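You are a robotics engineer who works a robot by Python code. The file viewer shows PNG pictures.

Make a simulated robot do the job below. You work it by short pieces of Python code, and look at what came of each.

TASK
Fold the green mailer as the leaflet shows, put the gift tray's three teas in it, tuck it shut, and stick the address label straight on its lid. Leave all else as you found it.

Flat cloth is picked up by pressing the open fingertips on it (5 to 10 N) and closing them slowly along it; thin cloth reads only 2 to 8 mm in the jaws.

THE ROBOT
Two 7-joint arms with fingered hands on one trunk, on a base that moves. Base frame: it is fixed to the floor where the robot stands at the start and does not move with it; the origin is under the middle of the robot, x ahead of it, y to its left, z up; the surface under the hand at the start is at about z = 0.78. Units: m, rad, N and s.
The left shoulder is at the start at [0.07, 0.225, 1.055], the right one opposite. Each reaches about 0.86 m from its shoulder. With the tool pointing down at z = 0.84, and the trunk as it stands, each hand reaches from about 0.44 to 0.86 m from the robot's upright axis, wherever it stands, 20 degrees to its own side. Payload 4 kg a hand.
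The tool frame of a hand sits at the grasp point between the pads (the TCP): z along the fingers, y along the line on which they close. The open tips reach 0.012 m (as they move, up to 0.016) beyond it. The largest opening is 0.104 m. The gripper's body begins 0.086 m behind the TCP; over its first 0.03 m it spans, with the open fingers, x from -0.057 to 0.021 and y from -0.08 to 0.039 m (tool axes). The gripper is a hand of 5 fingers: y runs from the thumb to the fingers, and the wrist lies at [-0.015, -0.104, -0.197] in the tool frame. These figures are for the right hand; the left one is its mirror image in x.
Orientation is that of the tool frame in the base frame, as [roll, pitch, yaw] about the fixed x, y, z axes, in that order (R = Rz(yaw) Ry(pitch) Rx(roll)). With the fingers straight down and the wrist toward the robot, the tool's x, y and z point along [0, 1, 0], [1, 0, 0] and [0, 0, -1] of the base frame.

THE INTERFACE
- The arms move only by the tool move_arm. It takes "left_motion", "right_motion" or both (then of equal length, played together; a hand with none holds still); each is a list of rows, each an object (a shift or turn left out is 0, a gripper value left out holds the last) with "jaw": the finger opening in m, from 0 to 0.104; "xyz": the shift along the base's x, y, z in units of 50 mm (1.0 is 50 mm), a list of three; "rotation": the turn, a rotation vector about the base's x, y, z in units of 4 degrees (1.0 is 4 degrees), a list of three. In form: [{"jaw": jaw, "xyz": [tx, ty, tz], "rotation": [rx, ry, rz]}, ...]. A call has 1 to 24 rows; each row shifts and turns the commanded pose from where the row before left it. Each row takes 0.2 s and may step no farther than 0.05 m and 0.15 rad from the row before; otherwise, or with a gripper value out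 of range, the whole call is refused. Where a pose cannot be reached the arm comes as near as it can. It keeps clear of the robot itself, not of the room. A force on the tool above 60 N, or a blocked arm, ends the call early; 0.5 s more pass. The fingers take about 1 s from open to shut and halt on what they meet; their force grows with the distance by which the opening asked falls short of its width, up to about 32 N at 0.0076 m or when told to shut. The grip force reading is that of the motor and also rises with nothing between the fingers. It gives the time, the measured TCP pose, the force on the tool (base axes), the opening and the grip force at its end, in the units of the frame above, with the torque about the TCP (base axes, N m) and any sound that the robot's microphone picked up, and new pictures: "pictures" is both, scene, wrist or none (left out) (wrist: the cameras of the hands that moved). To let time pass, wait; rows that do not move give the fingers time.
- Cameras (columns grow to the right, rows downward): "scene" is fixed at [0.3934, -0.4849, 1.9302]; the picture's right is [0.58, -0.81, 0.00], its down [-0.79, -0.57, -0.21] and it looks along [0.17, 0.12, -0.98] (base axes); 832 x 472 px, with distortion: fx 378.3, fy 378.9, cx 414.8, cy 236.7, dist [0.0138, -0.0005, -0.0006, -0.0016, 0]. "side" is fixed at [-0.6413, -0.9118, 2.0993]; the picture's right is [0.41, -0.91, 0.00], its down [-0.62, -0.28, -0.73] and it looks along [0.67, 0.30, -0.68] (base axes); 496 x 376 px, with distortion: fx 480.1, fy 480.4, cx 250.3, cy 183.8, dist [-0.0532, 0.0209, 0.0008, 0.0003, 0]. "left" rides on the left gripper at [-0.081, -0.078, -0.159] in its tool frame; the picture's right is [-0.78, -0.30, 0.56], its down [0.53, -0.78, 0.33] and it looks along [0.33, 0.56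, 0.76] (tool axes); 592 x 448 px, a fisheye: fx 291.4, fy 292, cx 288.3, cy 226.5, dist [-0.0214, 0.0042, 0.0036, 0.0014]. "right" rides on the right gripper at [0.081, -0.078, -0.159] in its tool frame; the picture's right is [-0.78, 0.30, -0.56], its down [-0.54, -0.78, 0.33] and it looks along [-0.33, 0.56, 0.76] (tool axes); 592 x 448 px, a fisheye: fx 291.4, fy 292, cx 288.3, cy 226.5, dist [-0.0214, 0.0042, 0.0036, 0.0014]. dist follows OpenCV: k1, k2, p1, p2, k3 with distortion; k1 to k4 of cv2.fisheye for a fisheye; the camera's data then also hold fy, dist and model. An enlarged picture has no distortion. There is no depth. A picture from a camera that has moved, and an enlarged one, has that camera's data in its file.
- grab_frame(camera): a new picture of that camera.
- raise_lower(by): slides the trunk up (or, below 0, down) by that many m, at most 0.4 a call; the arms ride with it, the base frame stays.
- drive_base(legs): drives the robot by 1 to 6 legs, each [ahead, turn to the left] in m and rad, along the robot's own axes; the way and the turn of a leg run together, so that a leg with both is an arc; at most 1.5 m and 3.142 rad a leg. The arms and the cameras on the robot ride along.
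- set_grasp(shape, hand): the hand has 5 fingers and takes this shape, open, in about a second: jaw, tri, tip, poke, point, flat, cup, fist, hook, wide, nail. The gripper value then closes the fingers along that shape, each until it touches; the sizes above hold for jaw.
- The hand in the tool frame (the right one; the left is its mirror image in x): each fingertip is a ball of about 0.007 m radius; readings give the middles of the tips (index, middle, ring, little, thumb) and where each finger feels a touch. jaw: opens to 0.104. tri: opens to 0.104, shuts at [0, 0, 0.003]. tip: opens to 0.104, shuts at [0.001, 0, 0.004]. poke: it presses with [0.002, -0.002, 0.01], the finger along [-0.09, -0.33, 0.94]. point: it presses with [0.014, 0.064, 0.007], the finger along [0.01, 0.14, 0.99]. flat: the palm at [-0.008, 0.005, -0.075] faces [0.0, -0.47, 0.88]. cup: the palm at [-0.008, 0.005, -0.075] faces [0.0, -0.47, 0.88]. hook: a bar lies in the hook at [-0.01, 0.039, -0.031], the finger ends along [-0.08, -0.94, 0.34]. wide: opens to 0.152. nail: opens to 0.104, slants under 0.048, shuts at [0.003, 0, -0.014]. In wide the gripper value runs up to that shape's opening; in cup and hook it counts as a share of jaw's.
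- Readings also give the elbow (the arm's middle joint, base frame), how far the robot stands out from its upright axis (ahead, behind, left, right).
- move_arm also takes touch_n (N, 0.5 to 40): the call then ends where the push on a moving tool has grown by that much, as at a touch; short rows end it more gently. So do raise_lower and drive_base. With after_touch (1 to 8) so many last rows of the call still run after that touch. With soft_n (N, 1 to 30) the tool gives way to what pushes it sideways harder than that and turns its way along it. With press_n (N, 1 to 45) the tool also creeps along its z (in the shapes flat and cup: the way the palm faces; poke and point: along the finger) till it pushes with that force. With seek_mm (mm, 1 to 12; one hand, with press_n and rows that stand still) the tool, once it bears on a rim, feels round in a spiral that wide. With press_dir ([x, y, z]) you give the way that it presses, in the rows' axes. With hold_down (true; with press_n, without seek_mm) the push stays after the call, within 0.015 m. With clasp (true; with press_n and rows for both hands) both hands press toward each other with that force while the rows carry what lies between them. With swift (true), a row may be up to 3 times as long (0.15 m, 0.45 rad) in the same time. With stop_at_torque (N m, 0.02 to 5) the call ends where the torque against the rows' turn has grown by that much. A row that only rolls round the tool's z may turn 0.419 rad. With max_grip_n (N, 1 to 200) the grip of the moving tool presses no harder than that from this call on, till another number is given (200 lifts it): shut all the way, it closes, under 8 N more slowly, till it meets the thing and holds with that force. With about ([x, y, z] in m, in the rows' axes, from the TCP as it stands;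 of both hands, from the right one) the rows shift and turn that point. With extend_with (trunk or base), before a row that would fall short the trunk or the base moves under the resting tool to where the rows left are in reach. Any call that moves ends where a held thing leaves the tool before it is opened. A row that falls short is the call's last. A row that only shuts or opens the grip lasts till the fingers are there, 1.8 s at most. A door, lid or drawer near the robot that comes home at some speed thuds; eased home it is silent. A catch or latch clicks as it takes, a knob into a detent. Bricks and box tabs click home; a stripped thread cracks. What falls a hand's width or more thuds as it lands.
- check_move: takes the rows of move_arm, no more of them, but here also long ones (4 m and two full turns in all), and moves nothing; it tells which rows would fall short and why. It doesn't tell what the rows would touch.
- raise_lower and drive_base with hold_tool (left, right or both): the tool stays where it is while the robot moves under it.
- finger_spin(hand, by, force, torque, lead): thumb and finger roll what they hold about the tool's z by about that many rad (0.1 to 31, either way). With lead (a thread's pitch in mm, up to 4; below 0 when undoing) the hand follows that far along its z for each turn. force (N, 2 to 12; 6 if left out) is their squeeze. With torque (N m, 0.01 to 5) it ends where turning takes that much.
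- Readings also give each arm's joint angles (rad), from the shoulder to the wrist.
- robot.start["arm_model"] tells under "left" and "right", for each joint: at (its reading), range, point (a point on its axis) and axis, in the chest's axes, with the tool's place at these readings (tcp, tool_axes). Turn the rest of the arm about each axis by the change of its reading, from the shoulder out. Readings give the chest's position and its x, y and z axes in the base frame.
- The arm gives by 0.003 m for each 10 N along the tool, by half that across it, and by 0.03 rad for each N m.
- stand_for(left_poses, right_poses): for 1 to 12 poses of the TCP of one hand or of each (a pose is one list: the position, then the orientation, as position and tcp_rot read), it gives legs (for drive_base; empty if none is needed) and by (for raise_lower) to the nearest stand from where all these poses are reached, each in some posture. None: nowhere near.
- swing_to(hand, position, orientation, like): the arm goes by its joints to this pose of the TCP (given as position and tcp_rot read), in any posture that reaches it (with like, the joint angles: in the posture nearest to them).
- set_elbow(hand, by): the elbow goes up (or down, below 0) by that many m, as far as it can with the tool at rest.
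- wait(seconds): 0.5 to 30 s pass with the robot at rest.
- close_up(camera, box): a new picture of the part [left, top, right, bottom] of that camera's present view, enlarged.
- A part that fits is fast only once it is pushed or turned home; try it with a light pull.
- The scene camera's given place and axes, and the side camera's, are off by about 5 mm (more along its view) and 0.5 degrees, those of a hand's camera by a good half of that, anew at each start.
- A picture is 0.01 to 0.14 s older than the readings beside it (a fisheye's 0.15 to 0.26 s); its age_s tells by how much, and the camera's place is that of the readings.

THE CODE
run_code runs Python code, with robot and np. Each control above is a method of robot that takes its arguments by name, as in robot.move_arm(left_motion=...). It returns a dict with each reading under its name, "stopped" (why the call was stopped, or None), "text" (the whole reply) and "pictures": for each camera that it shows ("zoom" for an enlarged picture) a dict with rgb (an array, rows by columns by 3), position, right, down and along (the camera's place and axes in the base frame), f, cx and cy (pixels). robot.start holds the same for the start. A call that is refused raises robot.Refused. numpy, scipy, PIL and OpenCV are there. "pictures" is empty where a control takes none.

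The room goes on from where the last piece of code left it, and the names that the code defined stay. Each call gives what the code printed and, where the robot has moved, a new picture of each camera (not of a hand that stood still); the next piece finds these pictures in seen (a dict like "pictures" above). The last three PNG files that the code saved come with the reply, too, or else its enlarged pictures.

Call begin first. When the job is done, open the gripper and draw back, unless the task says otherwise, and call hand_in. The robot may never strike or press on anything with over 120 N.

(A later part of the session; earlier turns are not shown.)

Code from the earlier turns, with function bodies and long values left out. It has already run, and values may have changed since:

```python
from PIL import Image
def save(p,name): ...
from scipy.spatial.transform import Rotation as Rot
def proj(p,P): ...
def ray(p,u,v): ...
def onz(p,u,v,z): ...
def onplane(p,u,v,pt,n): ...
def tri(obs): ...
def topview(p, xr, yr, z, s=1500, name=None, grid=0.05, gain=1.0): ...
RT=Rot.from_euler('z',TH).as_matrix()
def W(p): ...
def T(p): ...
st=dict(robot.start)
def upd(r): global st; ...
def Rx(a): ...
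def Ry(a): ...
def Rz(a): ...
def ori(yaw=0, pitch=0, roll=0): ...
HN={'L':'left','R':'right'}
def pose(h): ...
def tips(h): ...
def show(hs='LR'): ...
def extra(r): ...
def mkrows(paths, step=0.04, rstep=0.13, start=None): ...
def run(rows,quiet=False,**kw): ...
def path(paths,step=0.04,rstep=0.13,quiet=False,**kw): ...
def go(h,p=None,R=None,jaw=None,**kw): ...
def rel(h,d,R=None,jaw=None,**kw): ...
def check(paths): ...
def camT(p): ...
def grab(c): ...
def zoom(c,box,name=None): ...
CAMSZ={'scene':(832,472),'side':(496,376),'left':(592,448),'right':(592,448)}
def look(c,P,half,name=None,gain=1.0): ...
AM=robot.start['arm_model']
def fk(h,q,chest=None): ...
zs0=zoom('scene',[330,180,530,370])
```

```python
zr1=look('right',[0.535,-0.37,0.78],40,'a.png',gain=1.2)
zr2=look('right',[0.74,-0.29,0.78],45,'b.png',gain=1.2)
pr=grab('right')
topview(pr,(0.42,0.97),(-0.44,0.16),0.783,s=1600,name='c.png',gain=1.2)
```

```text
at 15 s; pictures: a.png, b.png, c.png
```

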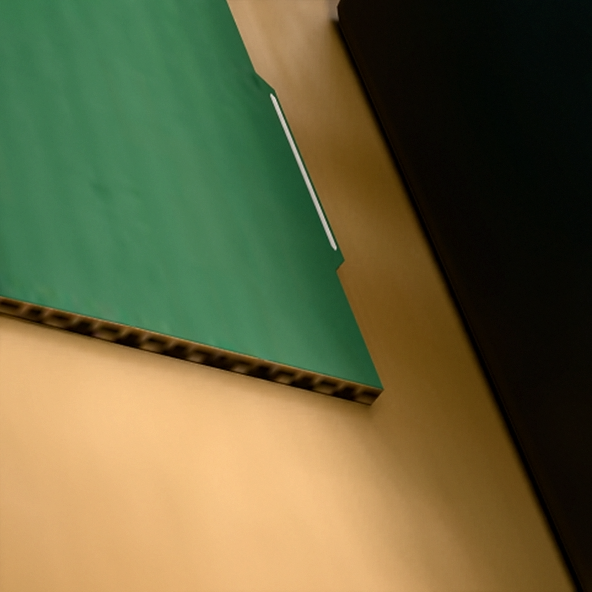

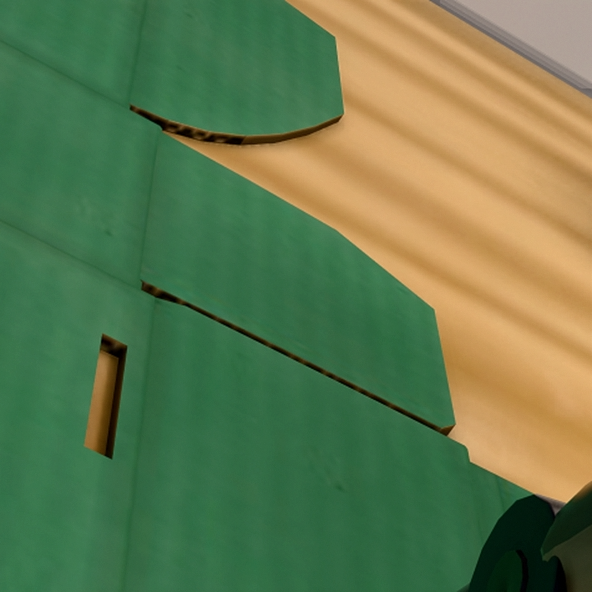

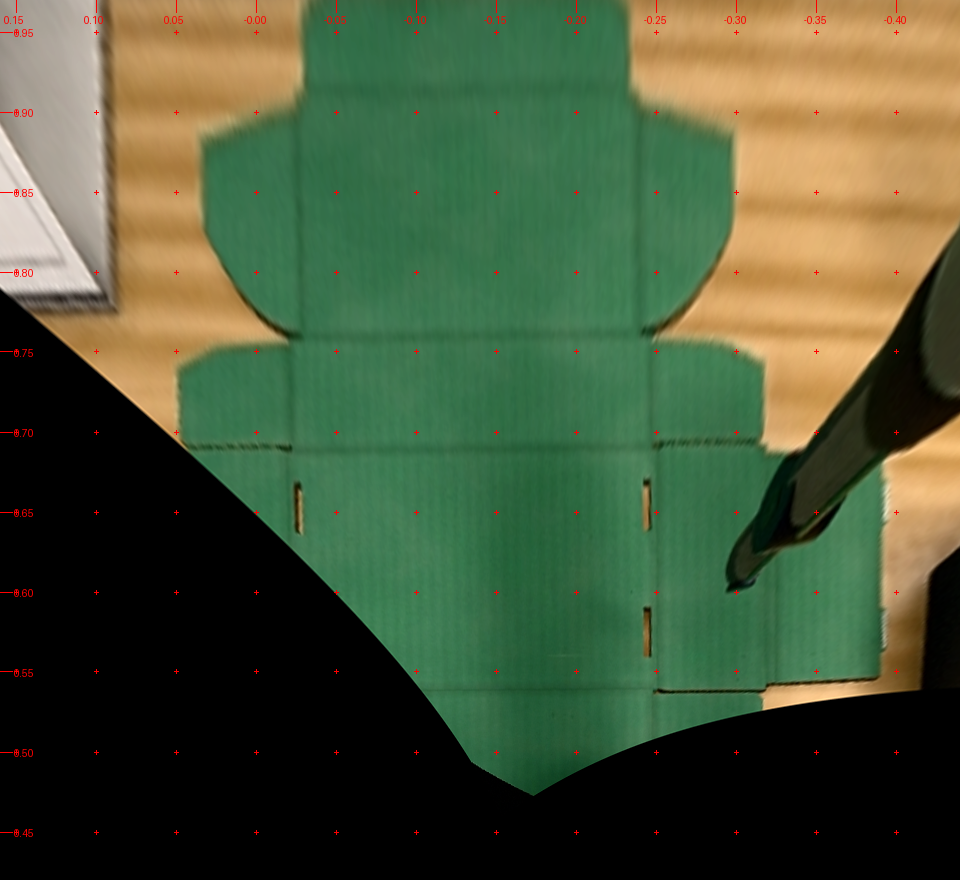

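```python
go('R',[0.60,-0.20,0.93],ori(0,10))
r=upd(robot.set_grasp(shape='nail',hand='right'));extra(r)
print(st['right_fingertips'],st['right_finger_gap'])
def jaw(h,j,n=1,**kw):
    r=run({h:[{'jaw':float(j)}]*n},**kw);return r
for j in [0.045,0.03,0.015]:
    jaw('R',j,quiet=True);print(j,st['right_fingertips'],st['right_finger_gap'])
jaw('R',0.04)
look('right',pose('R')[0],70,'a.png',gain=1.3)
look('left',pose('R')[0],50,'b.png',gain=1.3)
look('side',pose('R')[0],35,'c.png',gain=1.3)
```

```text
>> right joints allow a turn about the tool's z of: [2.269, -3.84]
R p [ 0.5997 -0.2018  0.9286] z [ 0.17 -0.   -0.99] y [0.99 0.   0.17] F [-0.7  0.7  0.6] gap 0.1037 gf 0.1 jaw
[[0.0002, 0.0579, 0.003], [-0.0089, -0.003, -0.0457], [-0.0245, -0.0066, -0.0503], [-0.0373, -0.0089, -0.056], [-0.0001, -0.0595, 0.0026]] 0.0989
  >> left_mean force: [0.0, 0.15, 0.28] | right_mean force: [-0.17, -0.01, -0.22] | right joints allow a turn about the tool's z of: [2.269, -3.84]
0.045 [[0.0002, 0.0301, -0.0141], [-0.0083, -0.004, -0.0472], [-0.0248, -0.007, -0.055], [-0.0371, -0.0081, -0.061], [0.0013, -0.0299, -0.0153]] 0.0453
  >> left_mean force: [0.02, -0.06, 0.04] | right_mean force: [-0.13, 0.39, -0.17] | right joints allow a turn about the tool's z of: [2.269, -3.84]
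0.03 [[0.0024, 0.0216, -0.0134], [-0.0079, -0.0041, -0.0473], [-0.0248, -0.0075, -0.0553], [-0.0355, -0.0074, -0.0625], [0.0009, -0.0234, -0.0142]] 0.0304
  >> left_mean force: [-0.02, 0.41, -0.06] | right_mean force: [0.09, -0.19, -0.02] | right joints allow a turn about the tool's z of: [2.269, -3.84]
0.015 [[0.0037, 0.0121, -0.0145], [-0.0094, -0.0028, -0.0476], [-0.0253, -0.0064, -0.056], [-0.0355, -0.0074, -0.0625], [0.0028, -0.0137, -0.015]] 0.0138
  >> left_mean force: [0.15, 0.17, -0.42] | right_mean force: [-0.2, -0.16, -0.11] | right joints allow a turn about the tool's z of: [2.269, -3.84]
R p [ 0.6006 -0.2     0.929 ] z [ 0.17 -0.   -0.99] y [0.99 0.   0.17] F [-0.2 -0.4  0.5] gap 0.0409 gf 0.0 nail
at 23 s; pictures: scene, right, side, a.png, b.png, c.png
```

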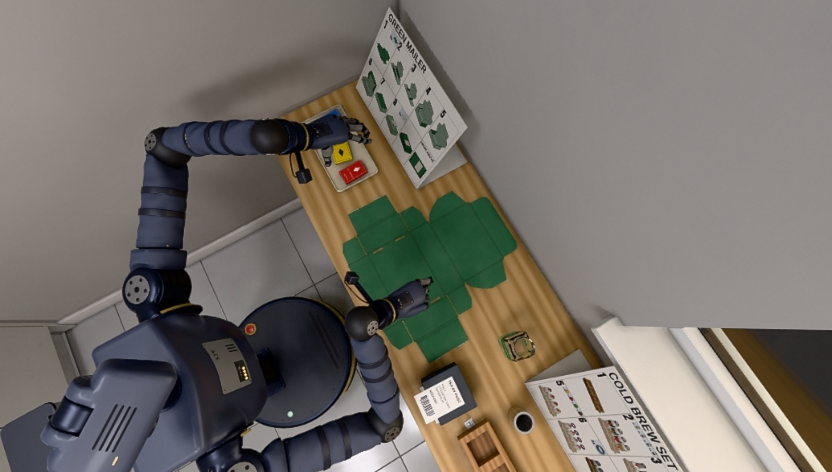

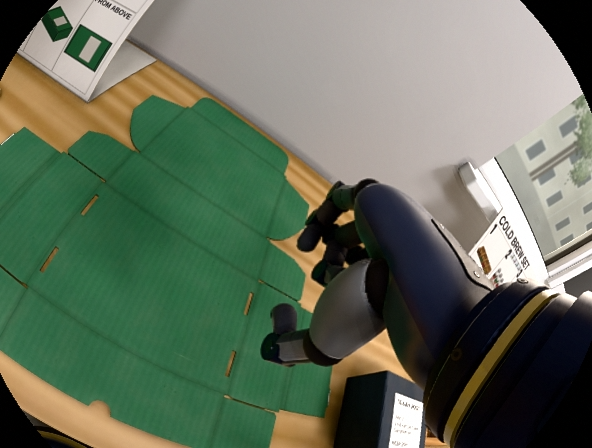

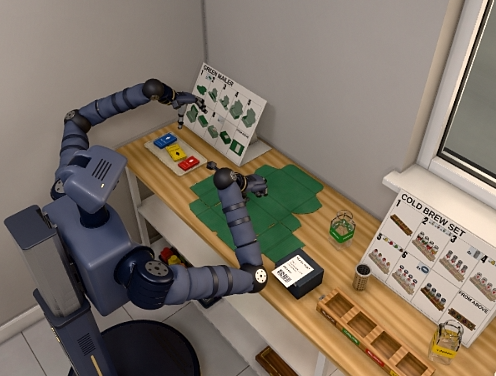

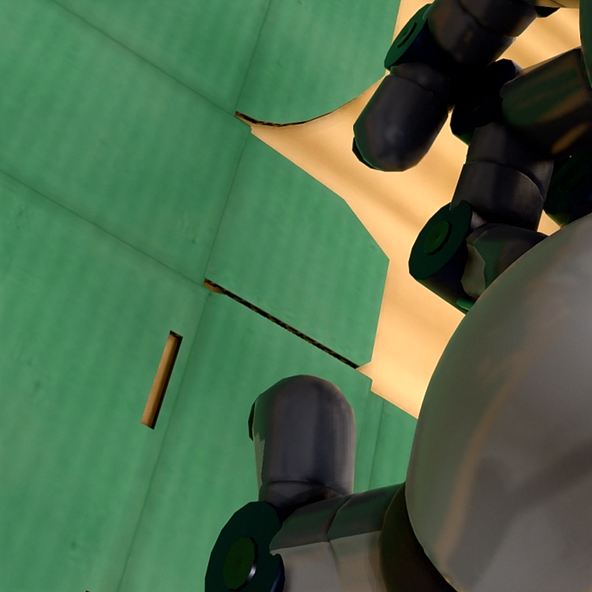

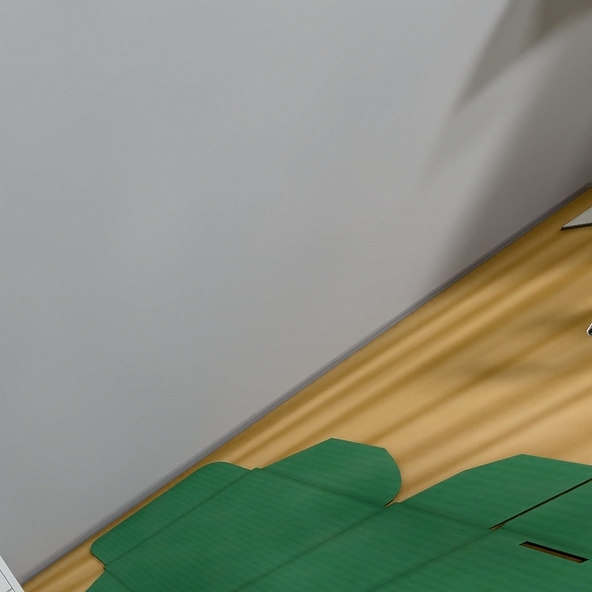

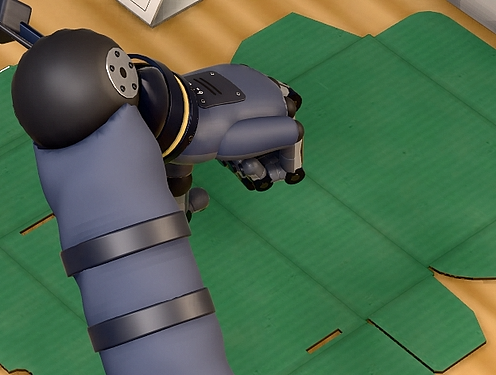

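```python
r=check({'L':[([0.62,0.06,0.97],ori(-30,10)),([0.60,-0.01,0.88],ori(-50,25))]})
path({'L':[([0.62,0.06,0.97],ori(-30,10)),([0.60,-0.01,0.88],ori(-50,25))]})
go('R',[0.60,-0.20,0.88],ori(0,0))
t=tips('R');print(t)
look('left',(t[0]+t[4])/2,45,'a.png',gain=1.5)
look('right',t[4],25,'b.png',gain=2)
look('right',t[0],25,'c.png',gain=2)
```

```text
CHECK left hand would fall short: row 2 (row 2: joint 7 at its end (1 is at the shoulder); short by 0.025 m and 0.105 rad; another posture of the arm reaches the last pose; with extend_with the robot looks for a place from which the rows are in reach)
left fingertips at the last pose, as now bent (base frame): [[0.546, -0.315, 0.901], [0.562, -0.312, 0.901], [0.579, -0.307, 0.905], [0.59, -0.292, 0.921], [0.524, -0.21, 0.853]]
  >> left hand out of reach, approached as far as the arm can: row 9 (row 9: joint 7 at its end (1 is at the shoulder); short by 0.022 m and 0.087 rad) | left joints allow a turn about the tool's z of: [0.0, 0.0]
L p [0.6009 0.003  0.8966] z [ 0.26 -0.27 -0.93] y [ 0.65 -0.67  0.37] F [-0.3  0.1 -0.8] gap 0.1036 gf 0.0 jaw
  >> right joints allow a turn about the tool's z of: [2.443, -2.967]
R p [ 0.5969 -0.1997  0.8782] z [ 0.01  0.   -1.  ] y [ 1.   -0.    0.01] F [-0.4  0.4  0.3] gap 0.0412 gf 0.0 nail
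[[ 0.62395965 -0.19737771  0.8929561 ]
 [ 0.59267199 -0.20872822  0.925459  ]
 [ 0.58902323 -0.22474126  0.93280673]
 [ 0.58917468 -0.23535691  0.94058651]
 [ 0.56925529 -0.19775351  0.89354937]]
at 27 s; pictures: scene, right, left, side, a.png, b.png, c.png
```

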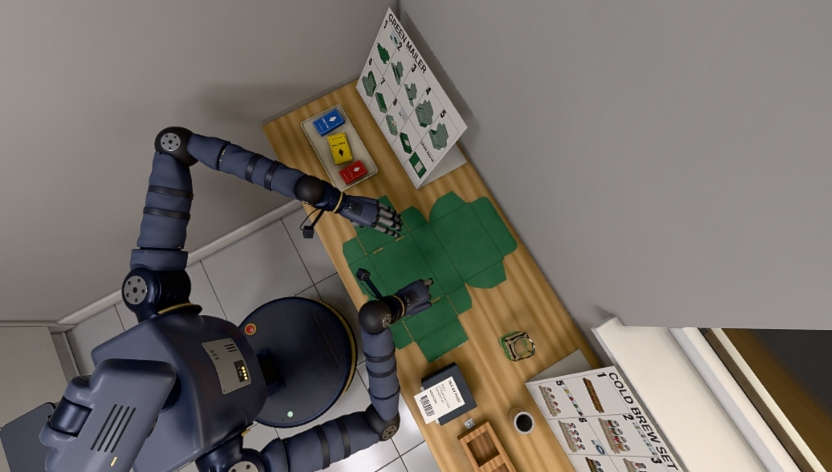

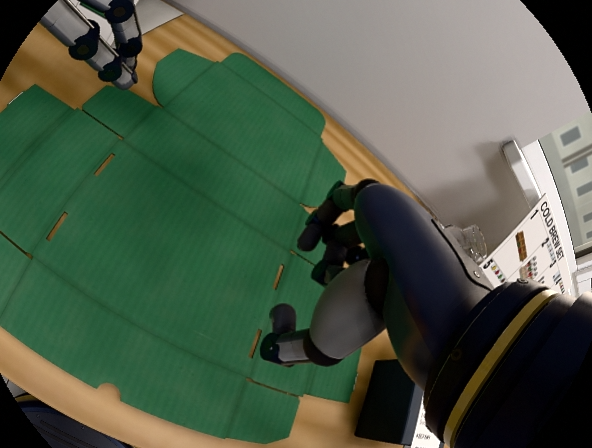

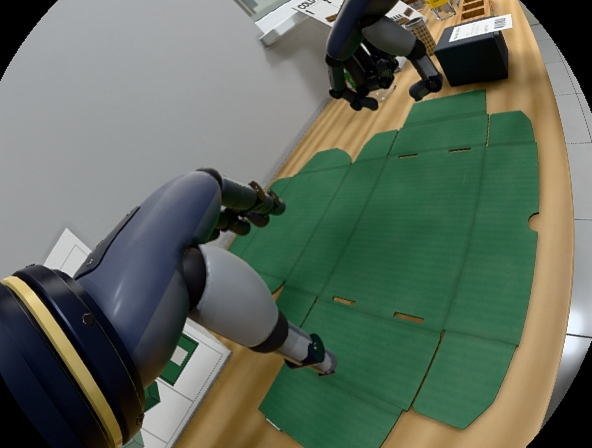

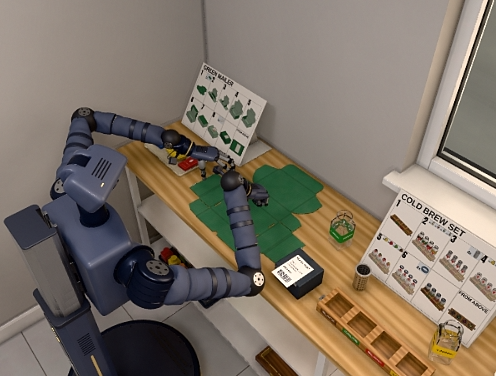

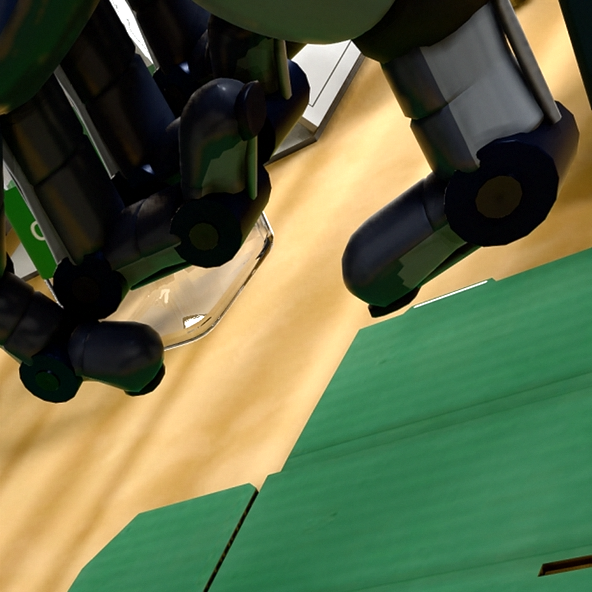

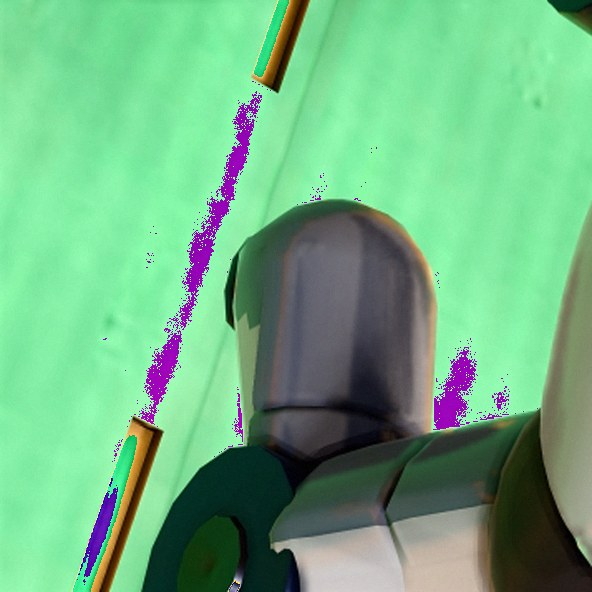

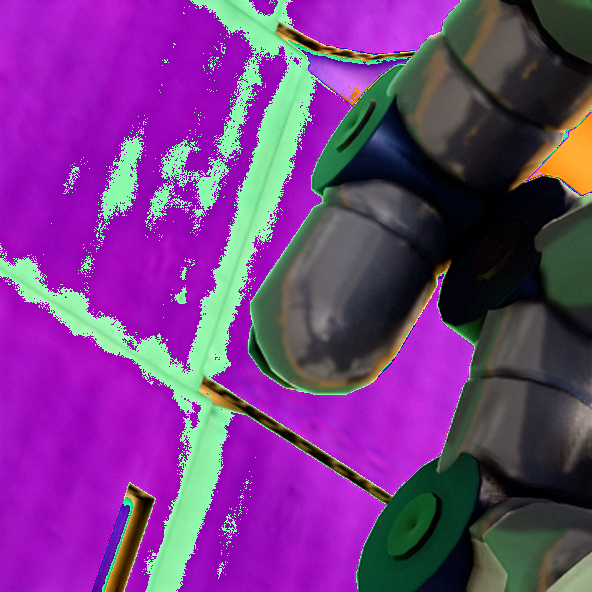

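```python
def look(c,P,half,name=None,gain=1.0):
    p=grab(c);u,v=proj(p,P)[0];w,hh=CAMSZ[c]
    hv=half*hh/w if c in('scene',) else half
    b=[max(0,u-half),max(0,v-hv),min(w,u+half),min(hh,v+hv)]
    z=zoom(c,b)
    if name: Image.fromarray(np.clip(z['rgb'].astype(float)*gain,0,255).astype(np.uint8)).save(name)
    return z
qR=np.array(st['right_joint angles']);qL=np.array(st['left_joint angles']);print(qR,qL)
import itertools
pR,RR,_=fk('R',qR)
cp=T(st['chest position']);print(cp)
best=[]
for sg in itertools.product([1,-1],repeat=4):
    s=np.array([1,1,sg[0],1,sg[1],sg[2],sg[3]])
    p,R,_=fk('L',qR*s)
    best.append((np.linalg.norm(p-np.array([pR[0],2*cp[1]-pR[1],pR[2]])),s,np.round(R,2)))
best.sort(key=lambda x:x[0]);print(best[:2])
```

```text
[ 1.     0.278 -0.777  1.817  0.452 -1.861  0.86 ] [ 1.869  0.977 -2.005  1.883 -1.574  0.319 -3.016]
[ 0.02058276 -0.14233724  1.0571    ]
[(np.float64(0.017113610277483336), array([1, 1, 1, 1, 1, 1, 1]), array([[-0.03,  1.  ,  0.01],
       [ 1.  ,  0.03, -0.  ],
       [-0.  ,  0.01, -1.  ]])), (np.float64(0.07346376709776822), array([ 1,  1,  1,  1,  1,  1, -1]), array([[ 0.79,  0.29,  0.54],
       [-0.13, -0.78,  0.61],
       [ 0.6 , -0.55, -0.58]]))]
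at 27 s; pictures: none, as the robot has not moved
```

```python
from scipy.optimize import least_squares
LIM=np.array(AM['left']['range'])
def ik(h,p,R,q0=None,chest=None,w=0.02):
    if q0 is None:q0=np.array(st[HN[h]+'_joint angles'])
    q0=np.clip(q0,LIM[:,0]+0.02,LIM[:,1]-0.02)
    mid=LIM.mean(1);hr=(LIM[:,1]-LIM[:,0])/2
    def f(q):
        a,b,_=fk(h,q,chest)
        return np.concatenate([(a-p)*10,Rot.from_matrix(b@R.T).as_rotvec()*2,w*(q-q0),w*2*((q-mid)/hr)**5])
    s=least_squares(f,q0,bounds=(LIM[:,0]+0.01,LIM[:,1]-0.01))
    a,b,pts=fk(h,s.x,chest)
    return s.x,np.linalg.norm(a-p),np.linalg.norm(Rot.from_matrix(b@R.T).as_rotvec()),pts
def swing(h,p,R,like=None):
    a=dict(hand=HN[h],position=[float(x) for x in W(p)],orientation=[float(x) for x in Rot.from_matrix(RT@R).as_euler('xyz')])
    if like is not None:a['like']=[float(x) for x in like]
    r=upd(robot.swing_to(**a));extra(r);show(h);return r
r=upd(robot.raise_lower(by=0.15));extra(r);show()
go('L',[0.55,0.08,1.12],ori(0,10))
q,e1,e2,pts=ik('L',np.array([0.55,0.08,1.12]),ori(0,10),qR);print(np.round(q,2),e1,e2,np.round(pts,2))
print(st['left_joint angles'])
```

```text
L p [0.6013 0.0034 1.0449] z [ 0.26 -0.27 -0.93] y [ 0.65 -0.67  0.37] F [ 0.4 -0.9 -0.3] gap 0.1036 gf 0.1 jaw
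R p [ 0.5985 -0.2017  1.0291] z [ 0.01 -0.   -1.  ] y [ 1.   -0.    0.01] F [-0.9  0.5 -0.3] gap 0.0412 gf 0.2 nail
  >> left joints allow a turn about the tool's z of: [0.698, -5.411]
L p [0.5496 0.0802 1.1208] z [ 0.17 -0.   -0.98] y [0.98 0.   0.17] F [-0.1 -1.  -1. ] gap 0.1036 gf 0.0 jaw
[ 1.25  0.92 -0.86  2.16  0.92 -1.64  0.96] 3.009601748978686e-05 0.00012203412932200463 [[0.09 0.01 1.2 ]
 [0.09 0.08 1.2 ]
 [0.14 0.16 1.19]
 [0.29 0.34 1.15]
 [0.34 0.27 1.2 ]
 [0.41 0.1  1.3 ]
 [0.45 0.1  1.26]]
[2.161, 1.014, -1.937, 2.159, -2.007, 1.18, -1.897]
at 31 s; pictures: scene, right, left, side
```

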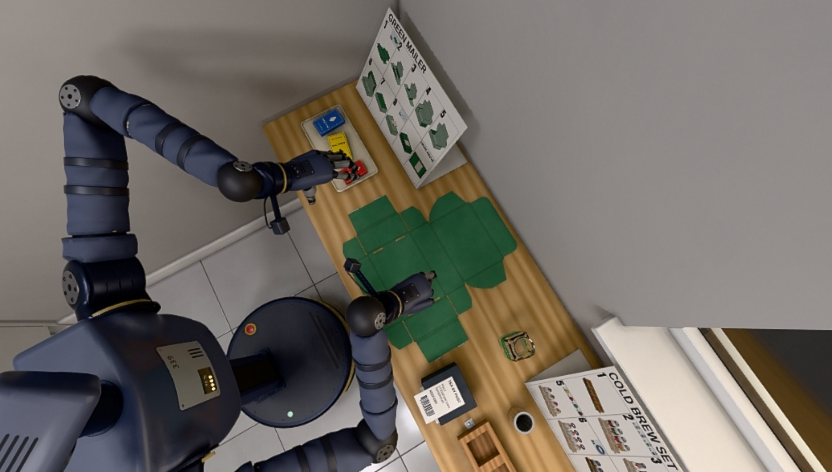

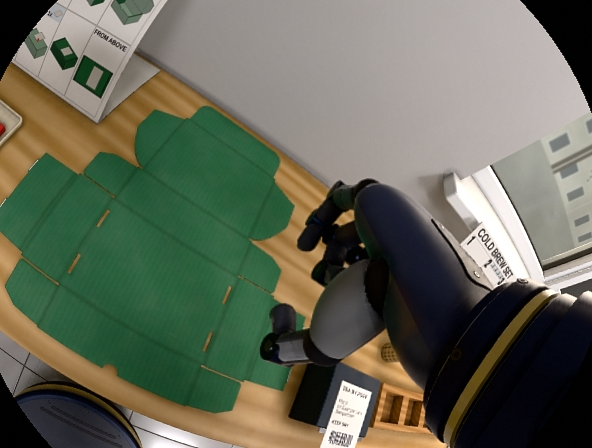

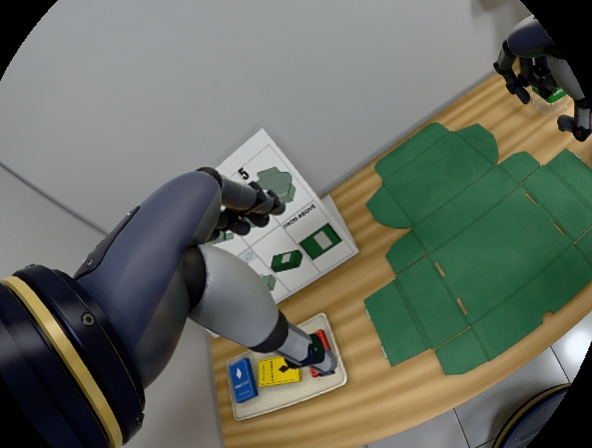

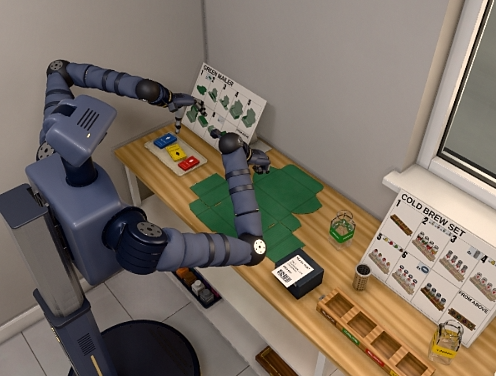

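```python
q0=np.array(st['left_joint angles'])
P=[fk('L',q0+(q-q0)*s)[0] for s in np.linspace(0,1,11)];print(np.round(P,2))
try:
    swing('L',[0.55,0.08,1.12],ori(0,10),like=q)
except robot.Refused as e: print('refused',e)
print(st['left_joint angles'])
```

```text
[[ 0.55  0.08  1.12]
 [ 0.51 -0.03  1.13]
 [ 0.48 -0.11  1.19]
 [ 0.47 -0.14  1.28]
 [ 0.49 -0.13  1.36]
 [ 0.54 -0.09  1.4 ]
 [ 0.59 -0.03  1.39]
 [ 0.62  0.02  1.34]
 [ 0.63  0.06  1.27]
 [ 0.61  0.07  1.19]
 [ 0.55  0.08  1.12]]
L p [0.5505 0.0786 1.1208] z [ 0.18  0.   -0.98] y [ 0.98 -0.    0.18] F [-0.8 -0.9  0.2] gap 0.1037 gf 0.1 jaw
[1.236, 0.911, -0.841, 2.159, 0.908, -1.646, 0.951]
at 36 s; pictures: scene, side
```

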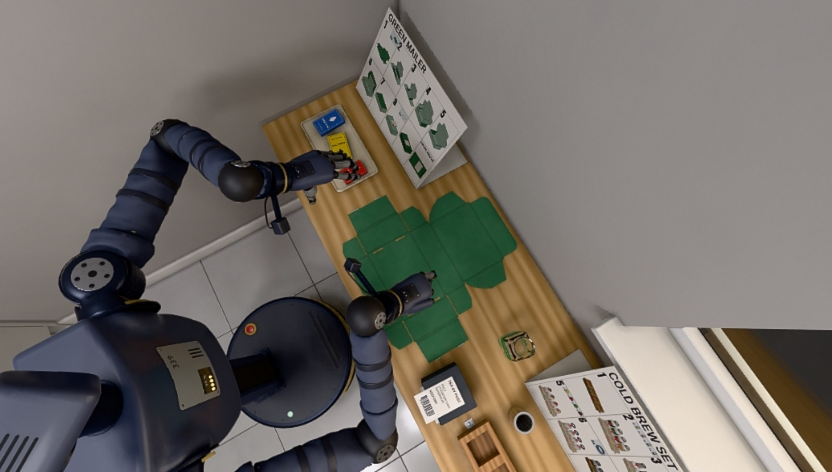

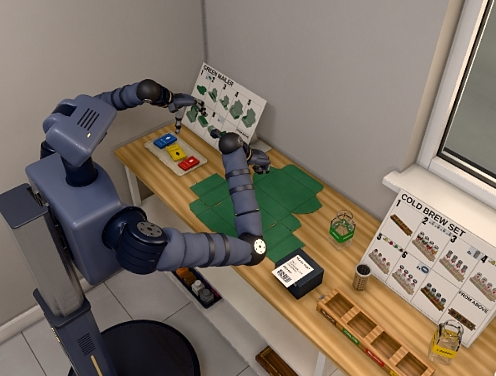

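```python
go('R',[0.52,-0.26,0.92],ori(0,10),quiet=True)
path({'L':[([0.62,-0.02,0.95],ori(-45,0),0.06),([0.63,-0.06,0.82],ori(-45,0),0.06)]})
r=rel('L',[0,0,-0.04],step=0.004,touch_n=2)
print(np.round(tips('L'),4))
print(st['left_joint angles'])
```

```text
>> right joints allow a turn about the tool's z of: [0.524, -4.363]
  >> left joints allow a turn about the tool's z of: [1.222, -2.618]
L p [ 0.6302 -0.0622  0.8209] z [-0.01 -0.   -1.  ] y [ 0.71 -0.7  -0.  ] F [ 0.3 -0.3 -0.4] gap 0.0608 gf 0.1 jaw
  >> left_touch: [-, [0.008, 0.0356, 0.0123], -, -, -] | left joints allow a turn about the tool's z of: [1.222, -2.443] | stopped in row 8 (left hand): the force on the tool changed by as much as was asked; the commanded pose now lies on the row's line, as far along as the tool got
L p [ 0.6311 -0.0595  0.7944] z [-0. -0. -1.] y [ 0.71 -0.7  -0.  ] F [ 0.9 -0.7  1.1] gap 0.0609 gf 0.1 jaw
[[ 0.6529 -0.0899  0.7902]
 [ 0.6655 -0.0777  0.7899]
 [ 0.6772 -0.0674  0.7951]
 [ 0.6887 -0.0581  0.806 ]
 [ 0.6042 -0.0324  0.7914]]
[0.892, 0.464, -1.126, 1.333, 1.009, -0.876, -0.061]
at 42 s; pictures: scene, right, left, side
```

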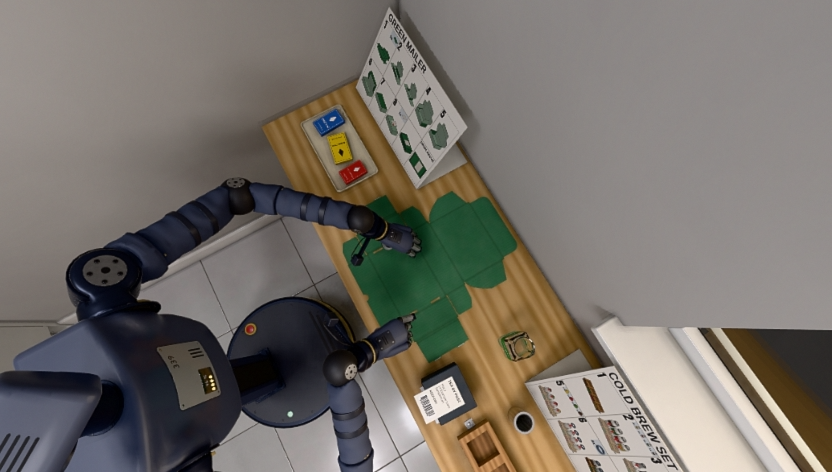

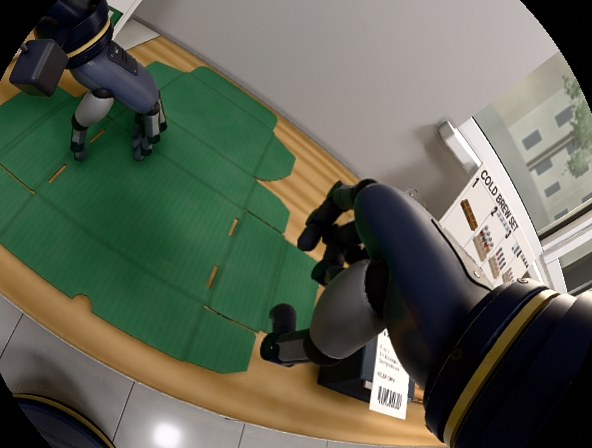

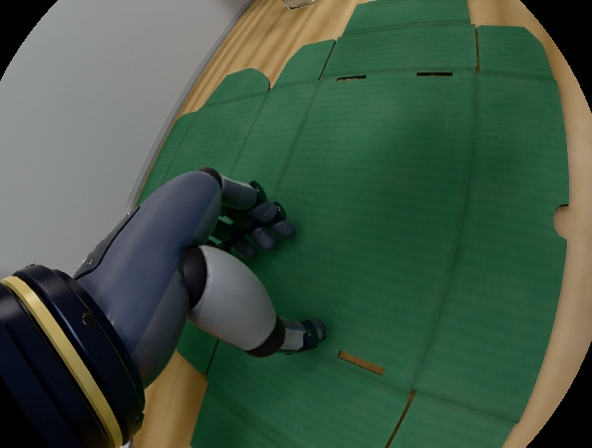

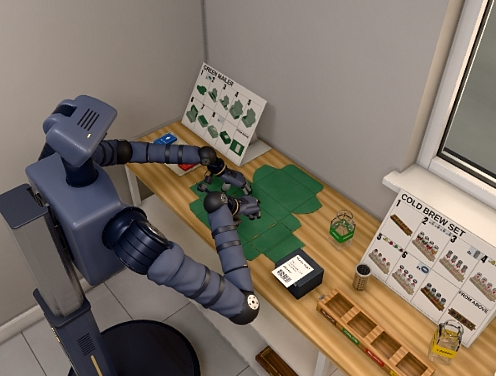

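```python
r=run({'L':[{}]*3},press_n=12,hold_down=True)
pl=grab('left');prr=grab('right')
topview(pl,(0.42,0.72),(-0.42,0.06),0.783,s=2000,name='a.png',gain=1.3)
topview(prr,(0.42,0.72),(-0.42,0.06),0.783,s=2000,name='b.png',gain=1.1)
def tipto(h,i,P,R):
    return np.array(P,float)-R@np.array(st[HN[h]+'_fingertips'][i])
jaw('R',0.045,quiet=True)
Rr=ori(0,10)
go('R',tipto('R',4,[0.456,-0.21,0.805],Rr),Rr)
print(np.round(tips('R'),4))
r=rel('R',[0,0,-0.025],step=0.003,touch_n=2)
print(np.round(tips('R'),4))
look('left',tips('R')[4],35,'c.png',gain=1.3)
```

```text
>> left_mean force: [-0.53, 0.33, 7.6] | left_still pressing with: 12 | left_touch: [[-0.0102, 0.0404, 0.0121], [0.0093, 0.0358, 0.0122], -, -, [-0.004, -0.0437, 0.0108]] | right_mean force: [-0.03, -0.13, -0.26] | left joints allow a turn about the tool's z of: [1.047, -2.443]
L p [ 0.6313 -0.0606  0.7947] z [ 0. -0. -1.] y [ 0.71 -0.7   0.  ] F [-0.2 -0.1 11.6] gap 0.0602 gf 0.0 jaw
  >> left_mean force: [-1.03, 1.33, 11.92] | left_still pressing with: 12 | left_touch: [[-0.0097, 0.0387, 0.0117], [0.009, 0.0369, 0.0125], -, -, [-0.0046, -0.0438, 0.0114]] | right_mean force: [0.0, 0.1, -0.21] | right joints allow a turn about the tool's z of: [0.524, -4.363]
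  >> left_still pressing with: 12 | left_touch: [[-0.0099, 0.0397, 0.0123], [0.0095, 0.0373, 0.0116], -, -, [-0.0041, -0.0424, 0.0107]] | right joints allow a turn about the tool's z of: [1.222, -4.712]
R p [ 0.4887 -0.2113  0.7954] z [ 0.18 -0.   -0.98] y [0.98 0.   0.18] F [ 0.1 -1.2  0.6] gap 0.0458 gf 0.1 nail
[[ 0.5161 -0.2102  0.8145]
 [ 0.4763 -0.2201  0.8412]
 [ 0.4715 -0.2361  0.8479]
 [ 0.4703 -0.2467  0.8556]
 [ 0.4554 -0.2101  0.8047]]
  >> left_still pressing with: 12 | left_touch: [[-0.0102, 0.0286, 0.0105], [0.0072, 0.0295, 0.0107], -, -, -] | right_touch: [-, -, -, -, [-0.003, -0.0338, -0.0075]] | right joints allow a turn about the tool's z of: [1.222, -4.712] | stopped in row 8 (right hand): the force on the tool changed by as much as was asked; the commanded pose now lies on the row's line, as far along as the tool got
R p [ 0.49   -0.2115  0.7778] z [ 0.17 -0.   -0.98] y [0.98 0.   0.17] F [-0.7 -1.2  1.8] gap 0.0458 gf 0.0 nail
[[ 0.5175 -0.2105  0.7968]
 [ 0.4778 -0.2204  0.8237]
 [ 0.473  -0.2364  0.8304]
 [ 0.4718 -0.247   0.8381]
 [ 0.4588 -0.2105  0.7879]]
at 49 s; pictures: scene, right, left, side, a.png, b.png, c.png
```

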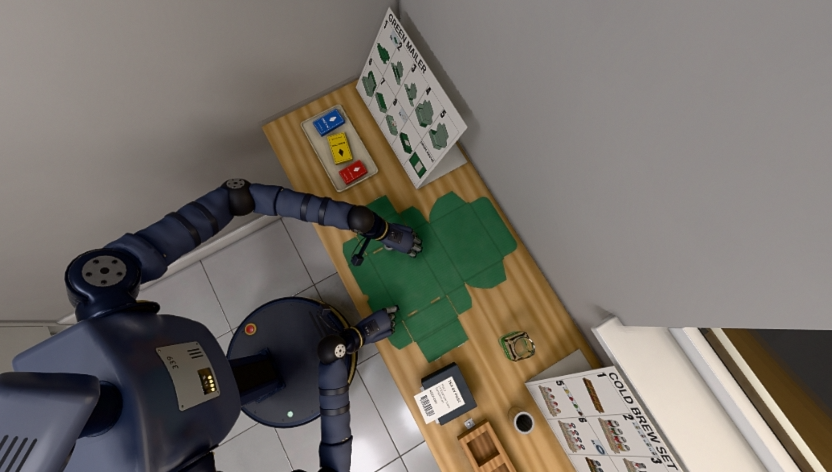

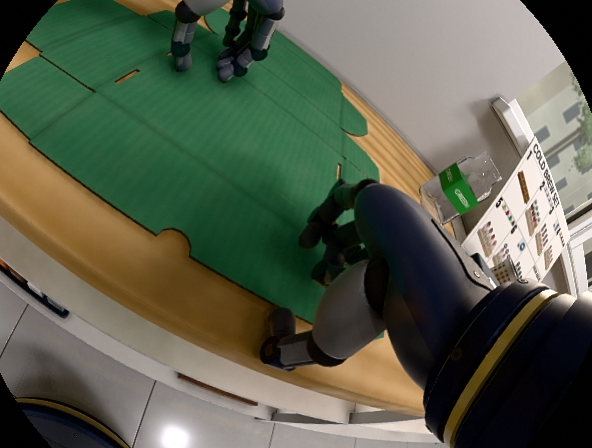

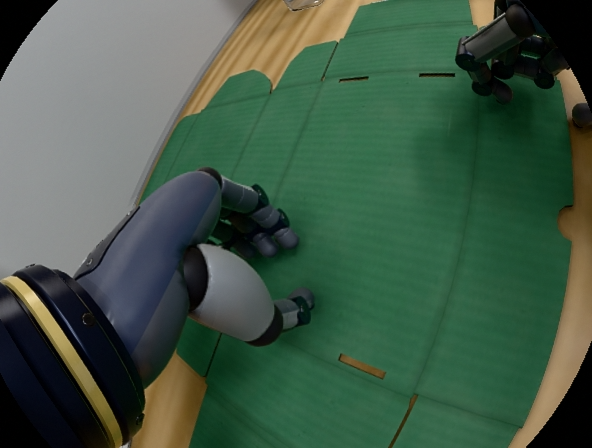

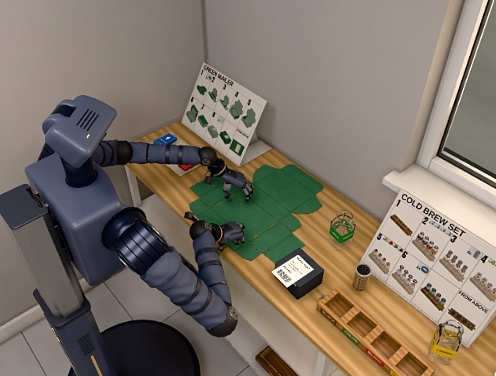

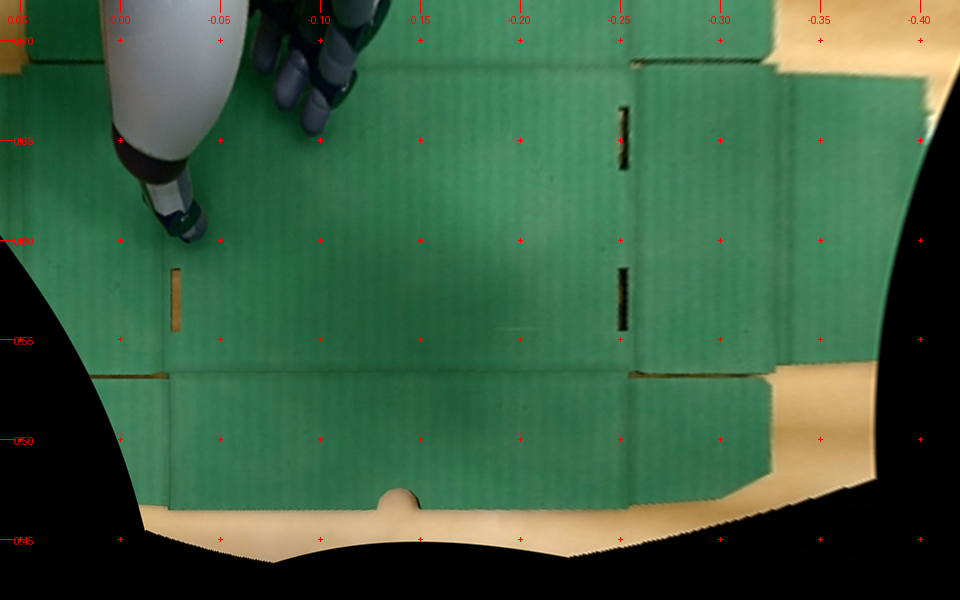

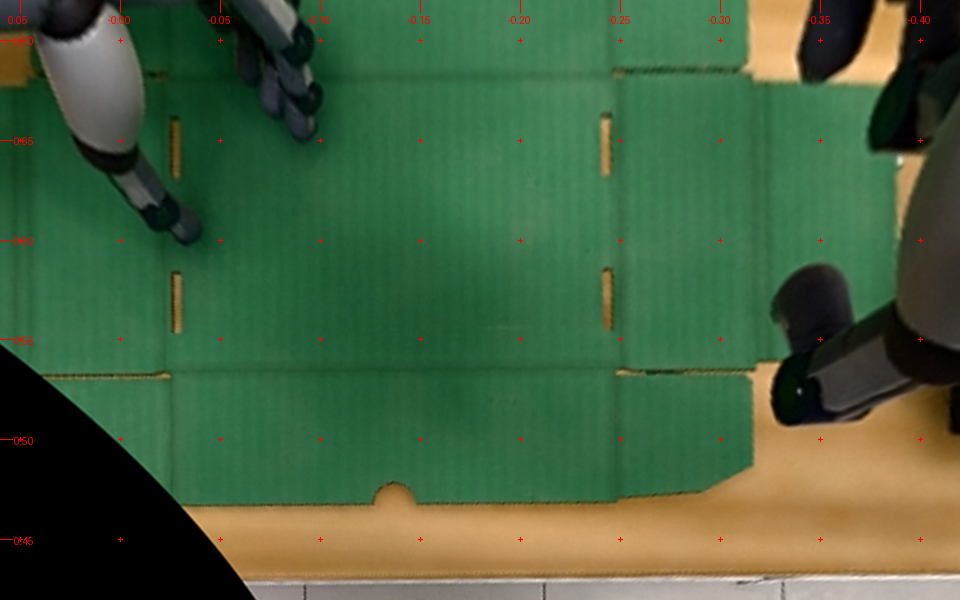

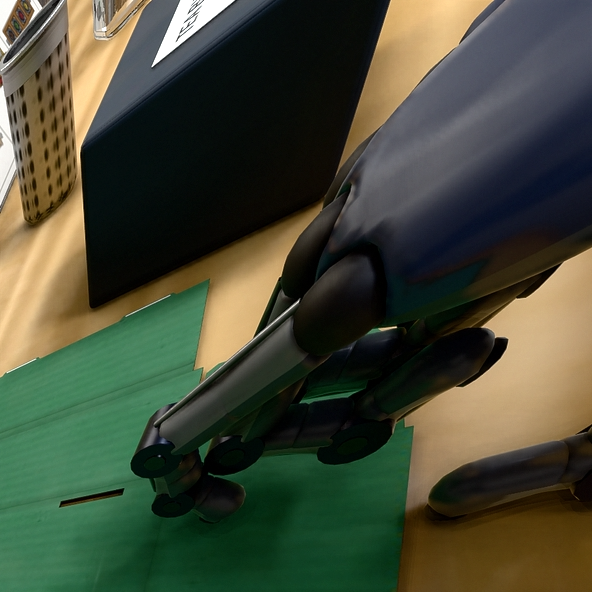

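```python
def extra(r):
    skip=['left_position','left_tcp','left_contact','left_moment','left_finger_gap','left_grasp_force','left_shape','left_fingertips','left_joint','left_elbow','right_position','right_tcp','right_contact','right_moment','right_finger_gap','right_grasp_force','right_shape','right_fingertips','right_joint','right_elbow','trunk travel','robot x','stands out','chest','time_s','left joints allow','right joints allow','left_touch','right_touch','left_mean','right_mean']
    keep=[l for l in r['text'].split('\n') if not any(l.startswith(k) for k in skip)]
    if keep: print('  >>',' | '.join(keep))
def upd(r):
    global st
    for k in ['left_touch','right_touch']: st.pop(k,None)
    for k,v in r.items():
        if k!='pictures': st[k]=v
    return r
def touches(h):
    t=st.get(HN[h]+'_touch');p,R=pose(h)
    if t is None: return None
    return t
def show(hs='LR'):
    for h in hs:
        n=HN[h];p,R=pose(h)
        print(h,'p',np.round(p,4),'z',np.round(R[:,2],2),'y',np.round(R[:,1],2),'F',np.round(T(st[n+'_contact_force']),1),'gap',st[n+'_finger_gap'],'gf',st[n+'_grasp_force'],st[n+'_shape'],'touch',touches(h))
def step(h,d,n=1,**kw):
    return run({h:[{'xyz':[float(x) for x in W(d)/n/0.05]}]*n},**kw)
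show();print(np.round(tips('L'),4))
for i in range(4):
    step('R',[0.003,0,0]);print(np.round(tips('R')[4],4))
look('left',tips('R')[4],25,'c.png',gain=1.6)
look('right',tips('R')[4],40,'b.png',gain=1.6)
```

```text
L p [ 0.6326 -0.0614  0.794 ] z [ 0. -0. -1.] y [ 0.71 -0.7   0.  ] F [1.9 0.3 9.9] gap 0.0416 gf 15.5 jaw touch [[-0.0102, 0.0286, 0.0105], [0.0072, 0.0295, 0.0107], None, None, None]
R p [ 0.49   -0.2115  0.7778] z [ 0.17 -0.   -0.98] y [0.98 0.   0.17] F [-0.7 -1.2  1.8] gap 0.0458 gf 0.0 nail touch [None, None, None, None, [-0.003, -0.0338, -0.0075]]
[[ 0.6474 -0.085   0.7908]
 [ 0.6623 -0.0746  0.7909]
 [ 0.6787 -0.0694  0.795 ]
 [ 0.6901 -0.06    0.806 ]
 [ 0.62   -0.0502  0.7928]]
  >> left_still pressing with: 12
R p [ 0.4921 -0.2115  0.7789] z [ 0.17 -0.   -0.98] y [0.98 0.   0.17] F [-0.3 -0.5  1.5] gap 0.0458 gf 0.1 nail touch [None, None, None, None, [-0.0028, -0.0332, -0.0066]]
[ 0.4609 -0.2106  0.789 ]
  >> left_still pressing with: 12
R p [ 0.4945 -0.211   0.7791] z [ 0.17 -0.   -0.98] y [0.98 0.   0.17] F [-3.1  0.2  2.7] gap 0.0458 gf 0.1 nail touch [None, None, None, None, [-0.0036, -0.0286, -0.0066]]
[ 0.461  -0.2096  0.7878]
  >> left_still pressing with: 12
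R p [ 0.4992 -0.212   0.7797] z [ 0.17 -0.   -0.98] y [0.98 0.   0.17] F [-4.8 -0.6  2.7] gap 0.0462 gf 0.0 nail touch [None, None, None, None, [-0.0038, -0.0306, -0.0064]]
[ 0.4667 -0.2114  0.7883]
  >> left_still pressing with: 12
R p [ 0.5016 -0.2112  0.7785] z [ 0.17 -0.   -0.98] y [0.98 0.   0.17] F [-4.4 -0.6  1.1] gap 0.0452 gf 0.0 nail touch [None, None, None, None, [-0.0016, -0.0271, -0.0076]]
[ 0.4699 -0.2089  0.7878]
at 52 s; pictures: scene, right, left, side, c.png, b.png
```

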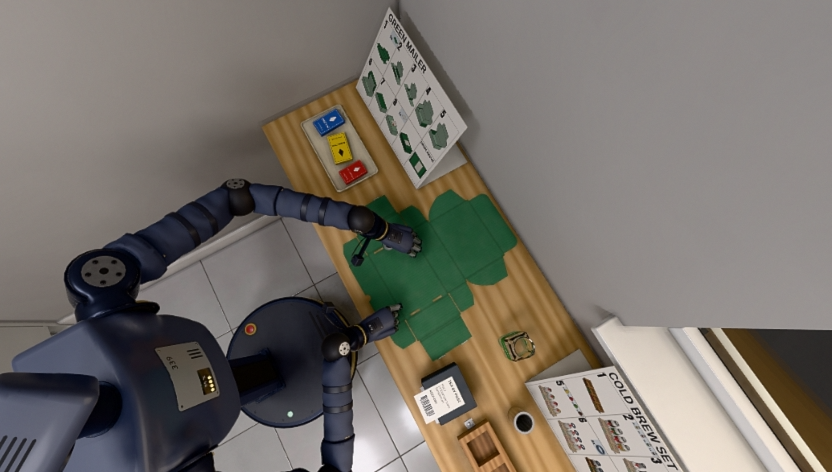

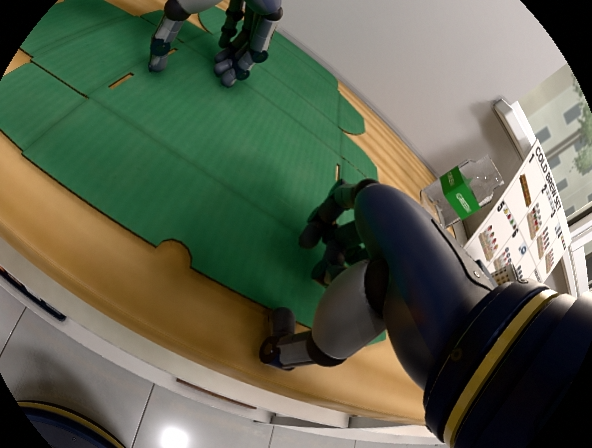

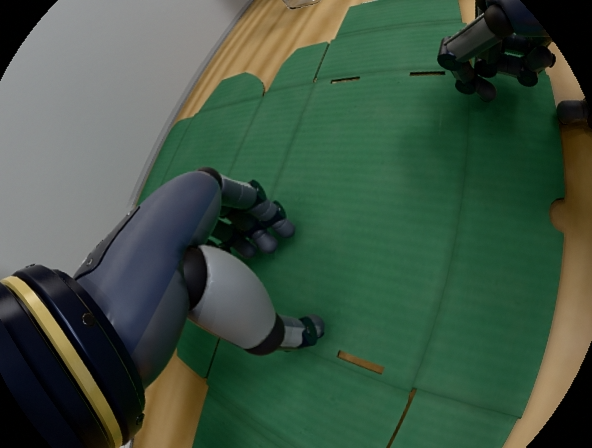

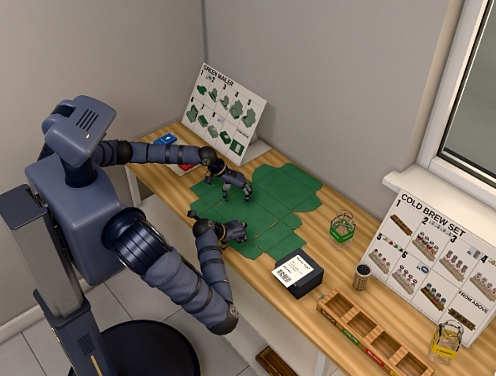

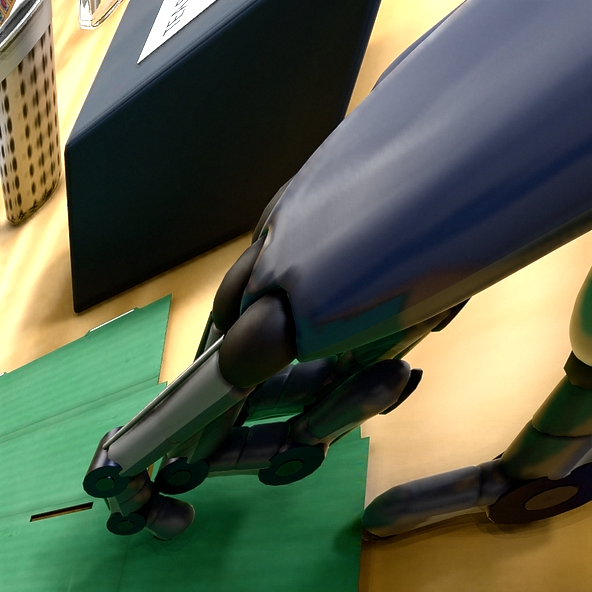

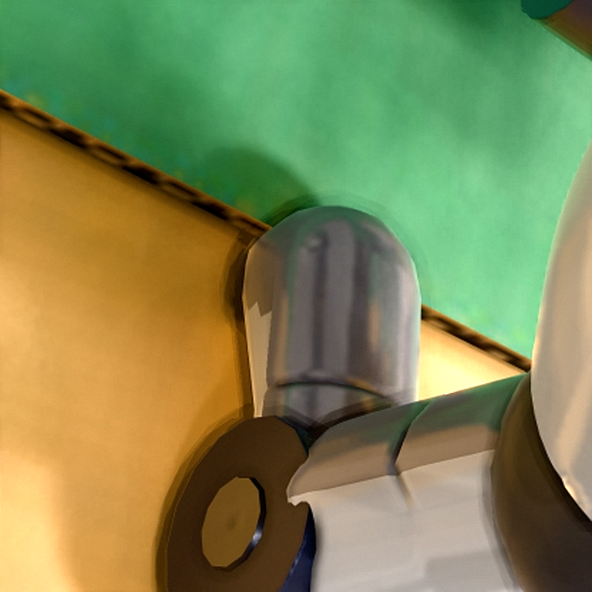

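```python
show('L')
for i in range(3):
    step('R',[0.0005,0,0.003]);print(np.round(tips('R')[4],4))
look('left',tips('R')[4],25,'c.png',gain=1.6)
look('right',tips('R')[4],60,'b.png',gain=1.6)
```

```text
L p [ 0.6326 -0.0605  0.7934] z [ 0.  0. -1.] y [ 0.71 -0.7   0.  ] F [ 0.6  0.9 13. ] gap 0.057 gf 0.1 jaw touch [None, [0.0079, 0.0324, 0.0121], None, None, [-0.0041, -0.04, 0.0121]]
  >> left_still pressing with: 12
R p [ 0.5023 -0.2125  0.7806] z [ 0.18 -0.   -0.98] y [0.98 0.   0.18] F [-2.1 -0.7 -0.9] gap 0.0451 gf 0.1 nail touch [None, None, None, None, [-0.0019, -0.0254, -0.0055]]
[ 0.4703 -0.2121  0.7902]
  >> left_still pressing with: 12
R p [ 0.5035 -0.2124  0.785 ] z [ 0.18 -0.   -0.98] y [0.98 0.   0.18] F [-1.  -0.2  0.8] gap 0.0451 gf 0.1 nail touch None
[ 0.4721 -0.2114  0.7951]
  >> left_still pressing with: 12
R p [ 0.5045 -0.2116  0.7878] z [ 0.18  0.   -0.98] y [0.98 0.   0.18] F [-0.3  1.1 -0.2] gap 0.0451 gf 0.1 nail touch None
[ 0.4723 -0.2107  0.7973]
at 54 s; pictures: scene, right, left, side, c.png, b.png
```

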